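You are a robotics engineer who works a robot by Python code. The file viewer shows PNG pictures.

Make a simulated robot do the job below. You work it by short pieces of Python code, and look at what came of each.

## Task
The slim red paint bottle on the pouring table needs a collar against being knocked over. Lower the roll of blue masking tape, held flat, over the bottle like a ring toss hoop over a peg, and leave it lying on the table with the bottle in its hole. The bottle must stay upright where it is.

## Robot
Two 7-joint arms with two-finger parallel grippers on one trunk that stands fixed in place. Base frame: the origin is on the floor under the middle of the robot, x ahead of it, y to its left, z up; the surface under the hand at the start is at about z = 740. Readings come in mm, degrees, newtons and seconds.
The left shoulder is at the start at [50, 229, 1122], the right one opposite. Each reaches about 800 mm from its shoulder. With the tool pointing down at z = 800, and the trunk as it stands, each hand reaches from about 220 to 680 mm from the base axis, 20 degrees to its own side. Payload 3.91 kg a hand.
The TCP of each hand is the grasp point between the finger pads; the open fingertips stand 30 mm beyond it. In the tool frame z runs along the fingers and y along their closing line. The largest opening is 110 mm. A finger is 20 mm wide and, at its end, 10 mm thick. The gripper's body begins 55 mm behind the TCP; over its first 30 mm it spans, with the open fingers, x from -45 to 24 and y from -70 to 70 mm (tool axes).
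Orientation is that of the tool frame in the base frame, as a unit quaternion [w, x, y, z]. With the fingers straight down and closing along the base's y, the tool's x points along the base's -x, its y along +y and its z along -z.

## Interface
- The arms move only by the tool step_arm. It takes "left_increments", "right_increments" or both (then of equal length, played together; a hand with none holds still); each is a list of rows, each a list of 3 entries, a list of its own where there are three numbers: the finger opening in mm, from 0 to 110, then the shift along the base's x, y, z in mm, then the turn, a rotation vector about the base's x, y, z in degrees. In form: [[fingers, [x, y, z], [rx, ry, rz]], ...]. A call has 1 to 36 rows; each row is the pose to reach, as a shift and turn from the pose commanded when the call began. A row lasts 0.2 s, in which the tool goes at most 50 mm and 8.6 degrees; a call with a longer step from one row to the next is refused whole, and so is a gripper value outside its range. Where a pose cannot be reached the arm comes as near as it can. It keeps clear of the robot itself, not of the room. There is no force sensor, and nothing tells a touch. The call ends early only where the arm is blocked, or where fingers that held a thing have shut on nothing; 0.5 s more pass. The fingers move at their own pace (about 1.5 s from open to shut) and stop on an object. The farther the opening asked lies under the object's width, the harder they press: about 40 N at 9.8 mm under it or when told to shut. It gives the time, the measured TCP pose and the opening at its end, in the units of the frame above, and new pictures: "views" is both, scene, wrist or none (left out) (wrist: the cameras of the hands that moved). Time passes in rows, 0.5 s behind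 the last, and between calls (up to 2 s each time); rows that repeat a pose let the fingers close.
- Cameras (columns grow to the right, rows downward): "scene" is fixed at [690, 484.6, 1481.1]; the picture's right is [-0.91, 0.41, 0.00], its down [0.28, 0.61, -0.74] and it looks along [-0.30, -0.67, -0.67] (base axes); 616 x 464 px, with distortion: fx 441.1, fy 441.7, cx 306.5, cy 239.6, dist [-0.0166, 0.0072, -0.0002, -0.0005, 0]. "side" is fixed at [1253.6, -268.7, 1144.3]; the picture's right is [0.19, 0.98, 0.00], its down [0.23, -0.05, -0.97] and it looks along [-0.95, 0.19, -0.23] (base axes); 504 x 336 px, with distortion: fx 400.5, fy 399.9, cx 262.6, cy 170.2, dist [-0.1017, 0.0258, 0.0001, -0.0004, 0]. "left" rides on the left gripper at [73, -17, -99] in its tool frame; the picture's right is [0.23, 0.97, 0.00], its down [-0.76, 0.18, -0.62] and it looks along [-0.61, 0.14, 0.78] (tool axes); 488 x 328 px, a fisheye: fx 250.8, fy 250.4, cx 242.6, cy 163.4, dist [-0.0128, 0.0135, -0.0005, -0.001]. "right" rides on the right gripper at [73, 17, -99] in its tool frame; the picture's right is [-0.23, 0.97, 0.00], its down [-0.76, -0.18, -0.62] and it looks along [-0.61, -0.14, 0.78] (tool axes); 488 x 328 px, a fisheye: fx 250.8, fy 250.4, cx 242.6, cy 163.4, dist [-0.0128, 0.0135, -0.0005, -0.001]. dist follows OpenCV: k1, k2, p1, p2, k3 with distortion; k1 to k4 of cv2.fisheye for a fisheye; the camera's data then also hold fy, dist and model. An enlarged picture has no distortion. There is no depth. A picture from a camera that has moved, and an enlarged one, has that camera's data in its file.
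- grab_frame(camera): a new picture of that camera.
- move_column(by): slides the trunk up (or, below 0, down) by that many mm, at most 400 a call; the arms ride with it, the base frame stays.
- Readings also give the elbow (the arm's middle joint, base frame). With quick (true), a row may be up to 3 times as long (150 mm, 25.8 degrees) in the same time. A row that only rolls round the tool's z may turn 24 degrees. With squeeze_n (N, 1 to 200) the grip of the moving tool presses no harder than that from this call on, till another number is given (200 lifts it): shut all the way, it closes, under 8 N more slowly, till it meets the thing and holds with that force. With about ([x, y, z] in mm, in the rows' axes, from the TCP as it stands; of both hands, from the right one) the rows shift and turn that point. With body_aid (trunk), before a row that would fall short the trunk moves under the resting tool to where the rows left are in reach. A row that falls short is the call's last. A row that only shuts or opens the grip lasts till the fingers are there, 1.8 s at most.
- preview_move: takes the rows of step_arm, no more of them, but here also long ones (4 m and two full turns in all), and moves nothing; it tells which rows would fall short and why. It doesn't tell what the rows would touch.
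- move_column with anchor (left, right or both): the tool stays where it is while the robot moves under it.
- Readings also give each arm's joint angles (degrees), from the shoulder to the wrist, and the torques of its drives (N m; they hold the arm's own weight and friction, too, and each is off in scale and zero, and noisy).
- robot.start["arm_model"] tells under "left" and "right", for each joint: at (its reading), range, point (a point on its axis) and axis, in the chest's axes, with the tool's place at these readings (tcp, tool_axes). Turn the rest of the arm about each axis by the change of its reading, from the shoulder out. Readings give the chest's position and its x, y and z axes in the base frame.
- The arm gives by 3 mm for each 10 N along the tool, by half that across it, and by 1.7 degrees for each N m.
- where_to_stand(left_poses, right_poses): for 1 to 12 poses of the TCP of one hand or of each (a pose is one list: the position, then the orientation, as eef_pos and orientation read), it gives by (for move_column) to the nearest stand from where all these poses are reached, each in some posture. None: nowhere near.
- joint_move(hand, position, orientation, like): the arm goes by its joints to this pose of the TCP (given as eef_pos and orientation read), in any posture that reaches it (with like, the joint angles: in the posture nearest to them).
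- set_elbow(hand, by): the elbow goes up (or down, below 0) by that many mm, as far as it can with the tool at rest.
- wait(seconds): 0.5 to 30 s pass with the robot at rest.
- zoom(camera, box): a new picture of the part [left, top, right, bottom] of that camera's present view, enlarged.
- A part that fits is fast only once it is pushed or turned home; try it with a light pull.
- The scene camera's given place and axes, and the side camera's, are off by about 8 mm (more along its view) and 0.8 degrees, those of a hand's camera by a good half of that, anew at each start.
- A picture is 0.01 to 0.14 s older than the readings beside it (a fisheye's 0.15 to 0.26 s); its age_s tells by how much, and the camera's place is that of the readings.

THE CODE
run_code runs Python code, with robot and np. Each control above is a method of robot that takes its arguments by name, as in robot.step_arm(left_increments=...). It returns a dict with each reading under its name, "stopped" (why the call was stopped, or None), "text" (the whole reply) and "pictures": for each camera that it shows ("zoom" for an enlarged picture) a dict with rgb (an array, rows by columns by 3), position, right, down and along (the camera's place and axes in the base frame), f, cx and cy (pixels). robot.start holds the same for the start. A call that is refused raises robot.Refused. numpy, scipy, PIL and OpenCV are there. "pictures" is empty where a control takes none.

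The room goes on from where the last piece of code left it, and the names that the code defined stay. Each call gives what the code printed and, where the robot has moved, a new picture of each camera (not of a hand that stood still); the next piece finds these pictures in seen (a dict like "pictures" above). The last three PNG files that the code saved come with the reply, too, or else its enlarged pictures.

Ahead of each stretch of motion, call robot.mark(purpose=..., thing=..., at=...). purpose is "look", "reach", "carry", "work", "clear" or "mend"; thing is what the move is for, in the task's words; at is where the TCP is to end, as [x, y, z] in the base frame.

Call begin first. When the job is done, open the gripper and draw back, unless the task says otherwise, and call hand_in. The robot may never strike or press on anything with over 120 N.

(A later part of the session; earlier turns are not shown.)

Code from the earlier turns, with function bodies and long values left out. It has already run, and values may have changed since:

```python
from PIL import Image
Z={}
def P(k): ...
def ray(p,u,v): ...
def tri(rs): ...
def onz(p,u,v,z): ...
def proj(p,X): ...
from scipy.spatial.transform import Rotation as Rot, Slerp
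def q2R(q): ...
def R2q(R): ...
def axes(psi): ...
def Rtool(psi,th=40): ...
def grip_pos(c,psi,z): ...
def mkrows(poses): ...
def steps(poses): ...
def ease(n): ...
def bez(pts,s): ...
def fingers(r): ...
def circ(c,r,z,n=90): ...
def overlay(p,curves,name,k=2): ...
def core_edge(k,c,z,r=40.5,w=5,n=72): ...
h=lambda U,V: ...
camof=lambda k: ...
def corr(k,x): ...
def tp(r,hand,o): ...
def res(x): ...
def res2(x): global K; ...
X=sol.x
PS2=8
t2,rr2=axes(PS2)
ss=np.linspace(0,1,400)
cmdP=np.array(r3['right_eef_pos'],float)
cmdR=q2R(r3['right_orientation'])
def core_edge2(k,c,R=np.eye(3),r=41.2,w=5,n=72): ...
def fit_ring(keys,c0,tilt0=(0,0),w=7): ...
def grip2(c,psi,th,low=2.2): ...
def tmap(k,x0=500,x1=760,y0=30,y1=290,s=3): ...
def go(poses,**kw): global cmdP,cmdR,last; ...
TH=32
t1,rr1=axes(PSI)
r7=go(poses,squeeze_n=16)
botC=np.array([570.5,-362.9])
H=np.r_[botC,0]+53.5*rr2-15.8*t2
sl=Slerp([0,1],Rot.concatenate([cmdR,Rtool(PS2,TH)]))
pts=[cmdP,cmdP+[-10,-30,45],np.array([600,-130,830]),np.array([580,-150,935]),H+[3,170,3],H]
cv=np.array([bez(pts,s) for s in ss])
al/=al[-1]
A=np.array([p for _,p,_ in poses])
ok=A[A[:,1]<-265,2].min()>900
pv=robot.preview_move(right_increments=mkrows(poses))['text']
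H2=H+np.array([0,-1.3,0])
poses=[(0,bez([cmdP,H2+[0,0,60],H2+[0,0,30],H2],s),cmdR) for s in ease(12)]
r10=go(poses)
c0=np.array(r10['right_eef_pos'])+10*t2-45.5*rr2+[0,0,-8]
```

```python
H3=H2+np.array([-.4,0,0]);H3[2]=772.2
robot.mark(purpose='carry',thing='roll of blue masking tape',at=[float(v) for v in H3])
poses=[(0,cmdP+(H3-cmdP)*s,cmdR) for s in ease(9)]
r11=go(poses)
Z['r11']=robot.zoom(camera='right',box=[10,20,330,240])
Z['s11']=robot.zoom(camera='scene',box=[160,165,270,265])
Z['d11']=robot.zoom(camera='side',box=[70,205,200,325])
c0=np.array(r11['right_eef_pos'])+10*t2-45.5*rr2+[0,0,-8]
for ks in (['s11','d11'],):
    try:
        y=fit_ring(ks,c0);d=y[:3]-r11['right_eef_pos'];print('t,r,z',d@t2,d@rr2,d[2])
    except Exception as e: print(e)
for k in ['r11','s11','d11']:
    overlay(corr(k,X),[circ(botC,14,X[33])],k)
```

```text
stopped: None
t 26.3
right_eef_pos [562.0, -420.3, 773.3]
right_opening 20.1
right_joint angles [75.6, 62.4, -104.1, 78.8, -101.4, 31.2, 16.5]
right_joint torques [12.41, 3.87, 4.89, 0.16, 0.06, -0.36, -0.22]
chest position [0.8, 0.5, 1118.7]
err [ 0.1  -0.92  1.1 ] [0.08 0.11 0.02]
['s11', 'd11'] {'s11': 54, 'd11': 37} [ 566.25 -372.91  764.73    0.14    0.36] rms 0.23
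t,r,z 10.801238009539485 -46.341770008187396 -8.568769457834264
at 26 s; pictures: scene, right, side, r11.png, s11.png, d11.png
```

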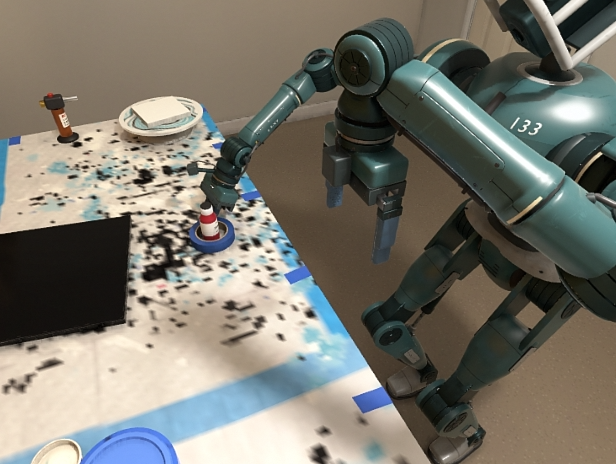

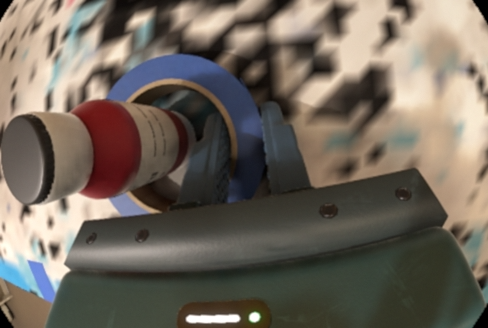

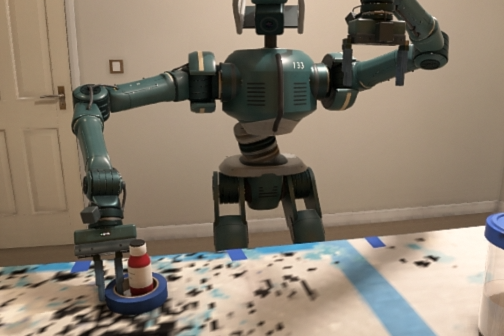

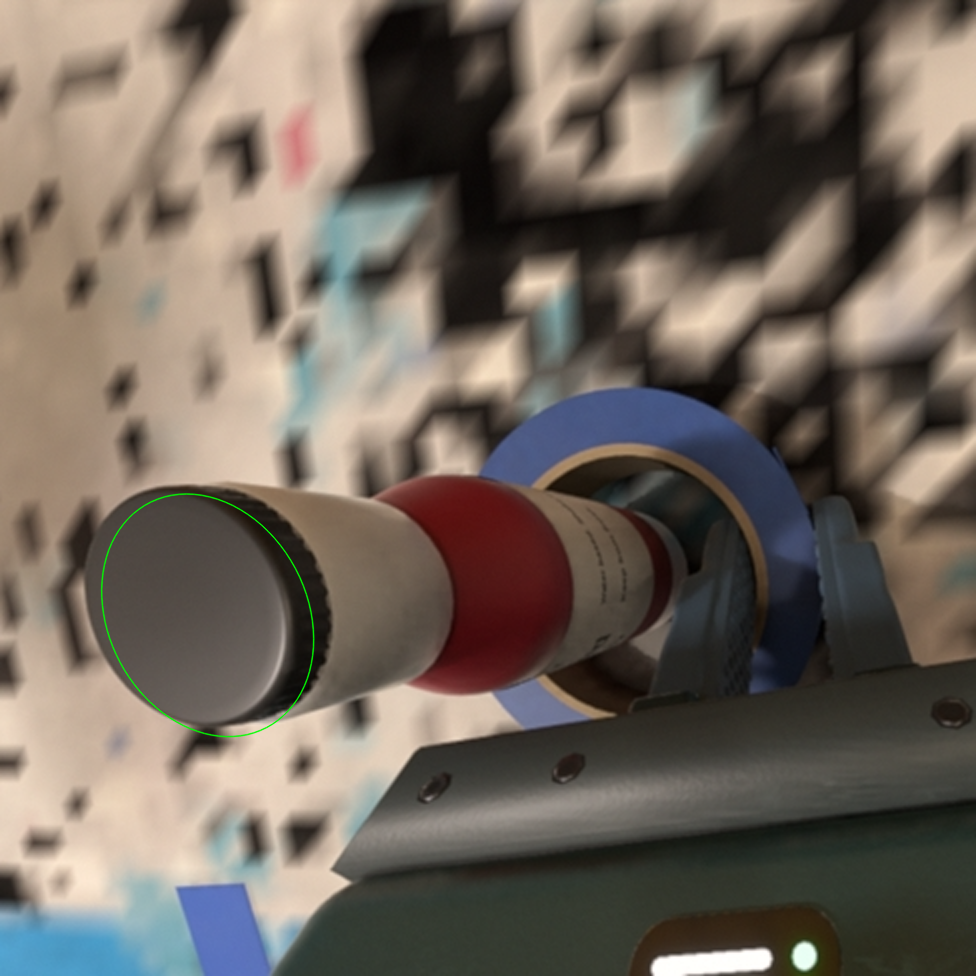

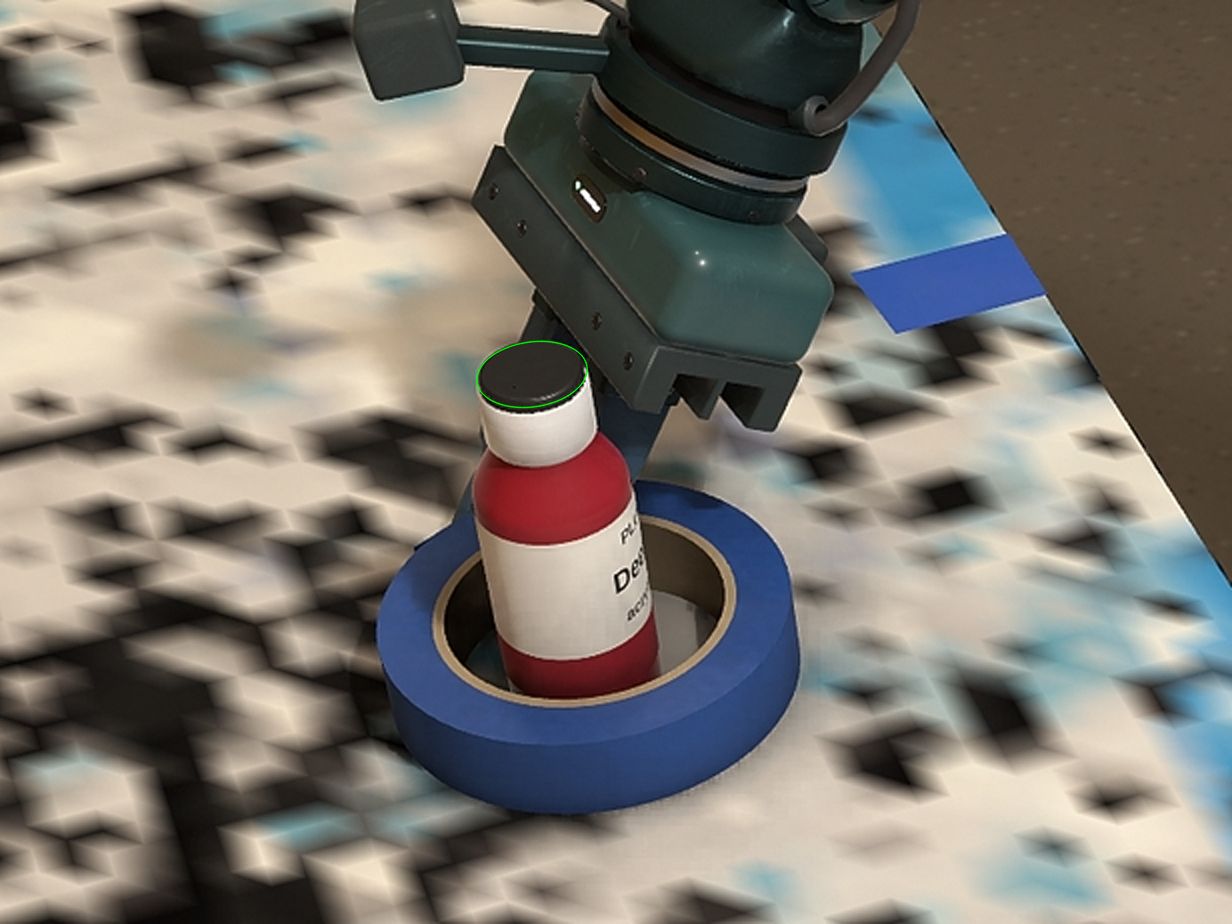

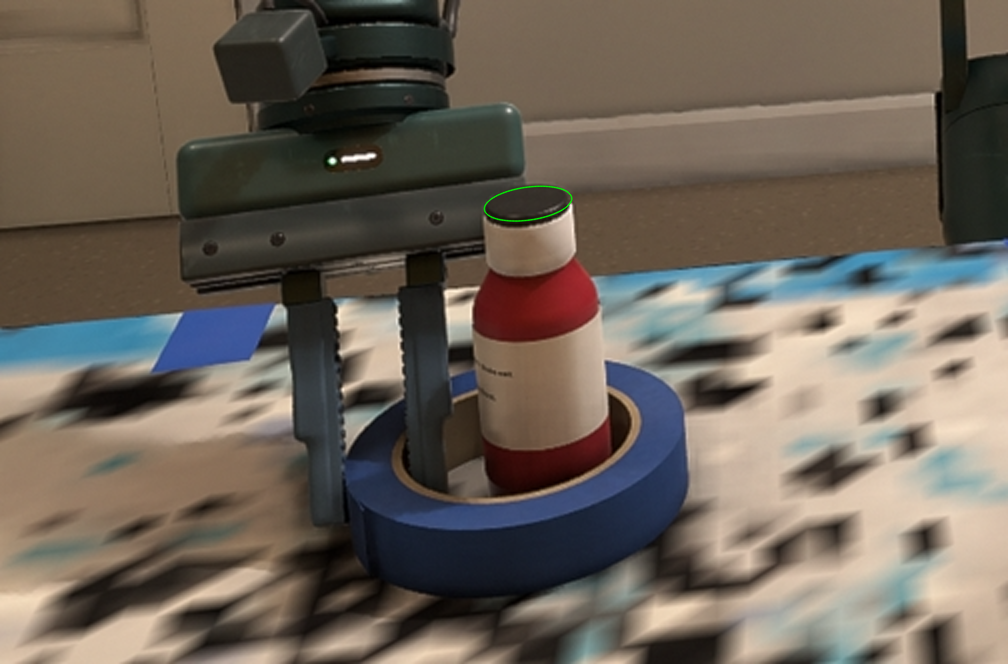

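```python
F=cmdP-70*t2+np.array([0,0,165])
poses=[(29,cmdP.copy(),cmdR)]+[(29,bez([cmdP,cmdP-6*t2+[0,0,65],F],s),cmdR) for s in ease(13)]
pv=robot.preview_move(right_increments=mkrows(poses))['text'];print(pv)
robot.mark(purpose='clear',thing='roll of blue masking tape',at=[float(v) for v in F])
r12=go(poses[:1])
if 26<r12['right_opening']<33 and 'every row is in reach' in pv:
    r13=go(poses[1:])
Z['s13']=robot.zoom(camera='scene',box=[160,165,270,265])
Z['d13']=robot.zoom(camera='side',box=[70,205,200,325])
Z['r13']=robot.zoom(camera='right',box=[130,20,280,140])
y=fit_ring(['s13','d13'],np.array([566.2,-372.9,765]))
for k in ['r13','s13','d13']:
    overlay(corr(k,X),[circ(botC,14,X[33])] if k[0]!='r' else [],k)
```

```text
every row is in reach
stopped: None
t 26.8
right_eef_pos [561.1, -420.5, 772.9]
right_opening 28.9
right_joint angles [75.6, 62.6, -104.2, 79.1, -101.7, 31.2, 16.9]
right_joint torques [12.4, 3.73, 4.66, -0.06, 0.11, -0.23, -0.24]
chest position [0.8, 0.5, 1118.7]
err [-0.8  -1.12  0.7 ] [0.08 0.11 0.02]
stopped: None
t 29.8
right_eef_pos [493.0, -428.6, 937.6]
right_opening 28.9
right_joint angles [90.3, 82.9, -94.6, 104.5, -99.8, 55.0, 16.7]
right_joint torques [9.34, 0.31, 5.47, 0.22, -0.12, -0.24, -0.16]
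chest position [-0.4, 0.2, 1122.3]
err [0.42 0.52 0.4 ] [0.08 0.11 0.02]
['s13', 'd13'] {'s13': 59, 'd13': 55} [ 565.85 -373.19  764.59   -0.09    0.25] rms 0.25
at 30 s; pictures: scene, right, side, r13.png, s13.png, d13.png
```

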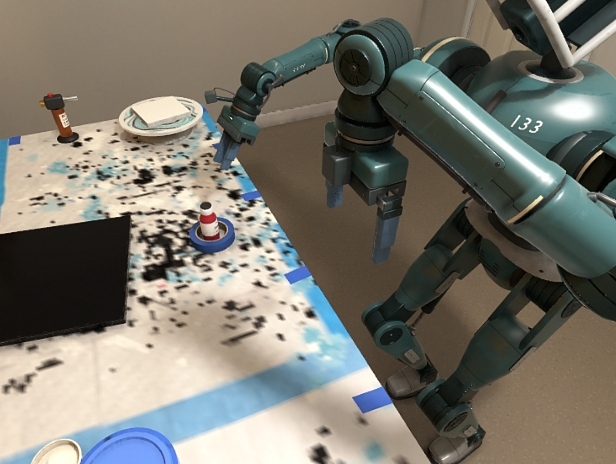

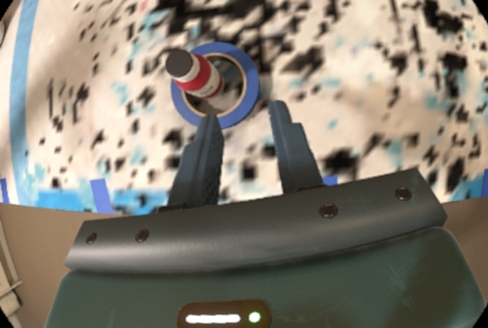

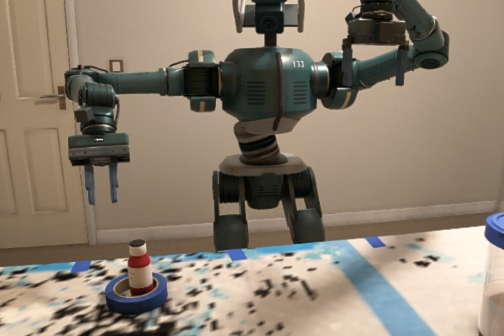

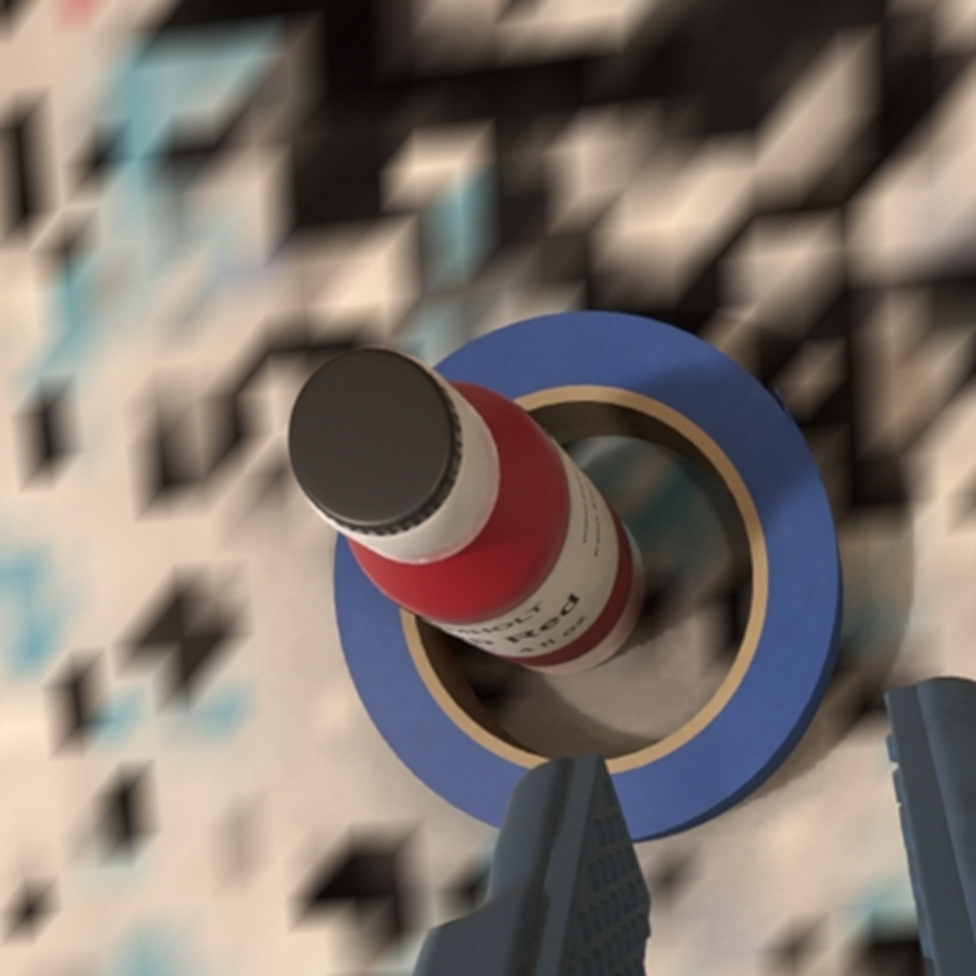

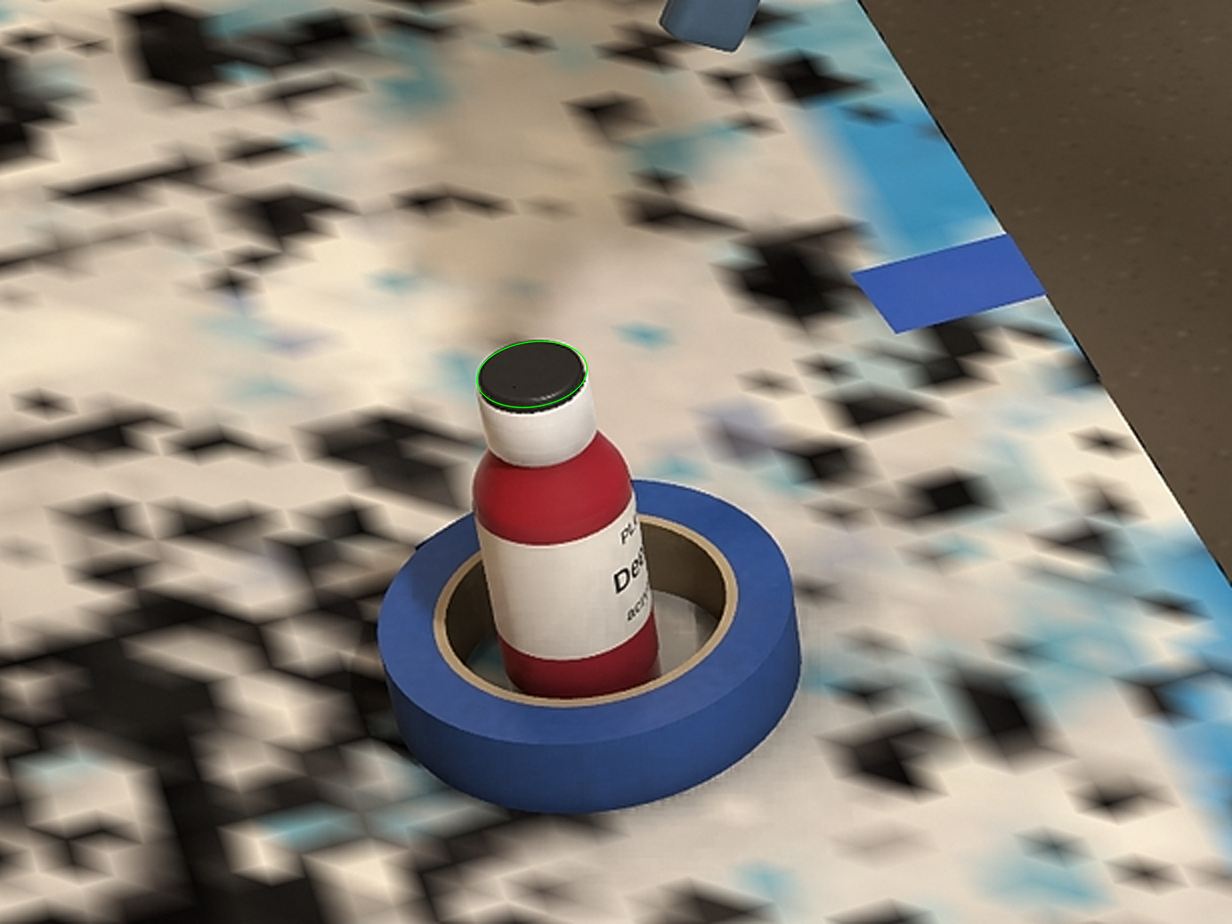

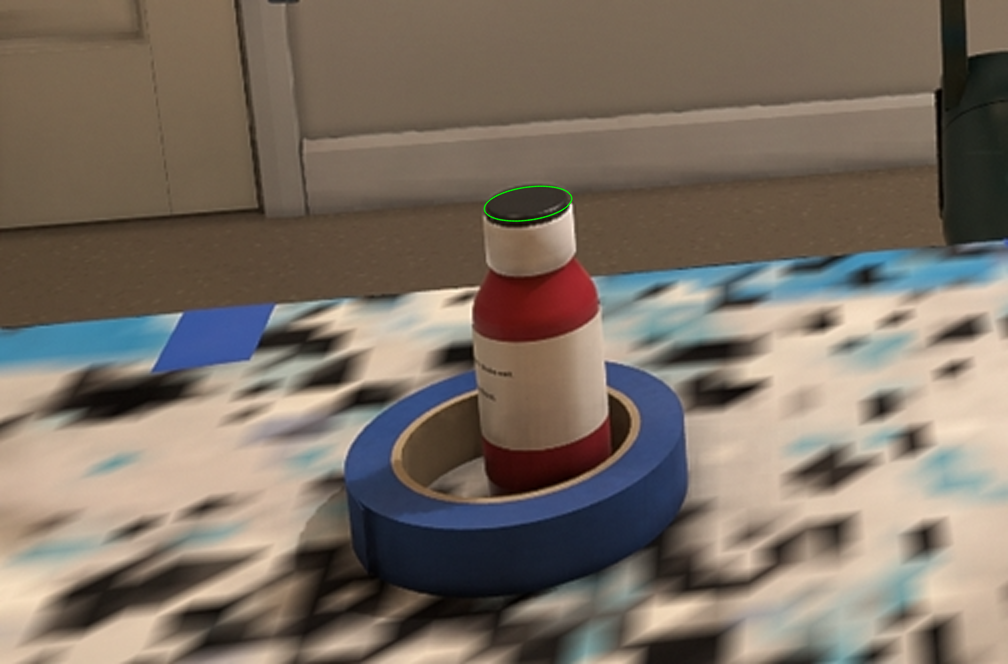

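Request:
hand_in()

```text
Handed in.
```

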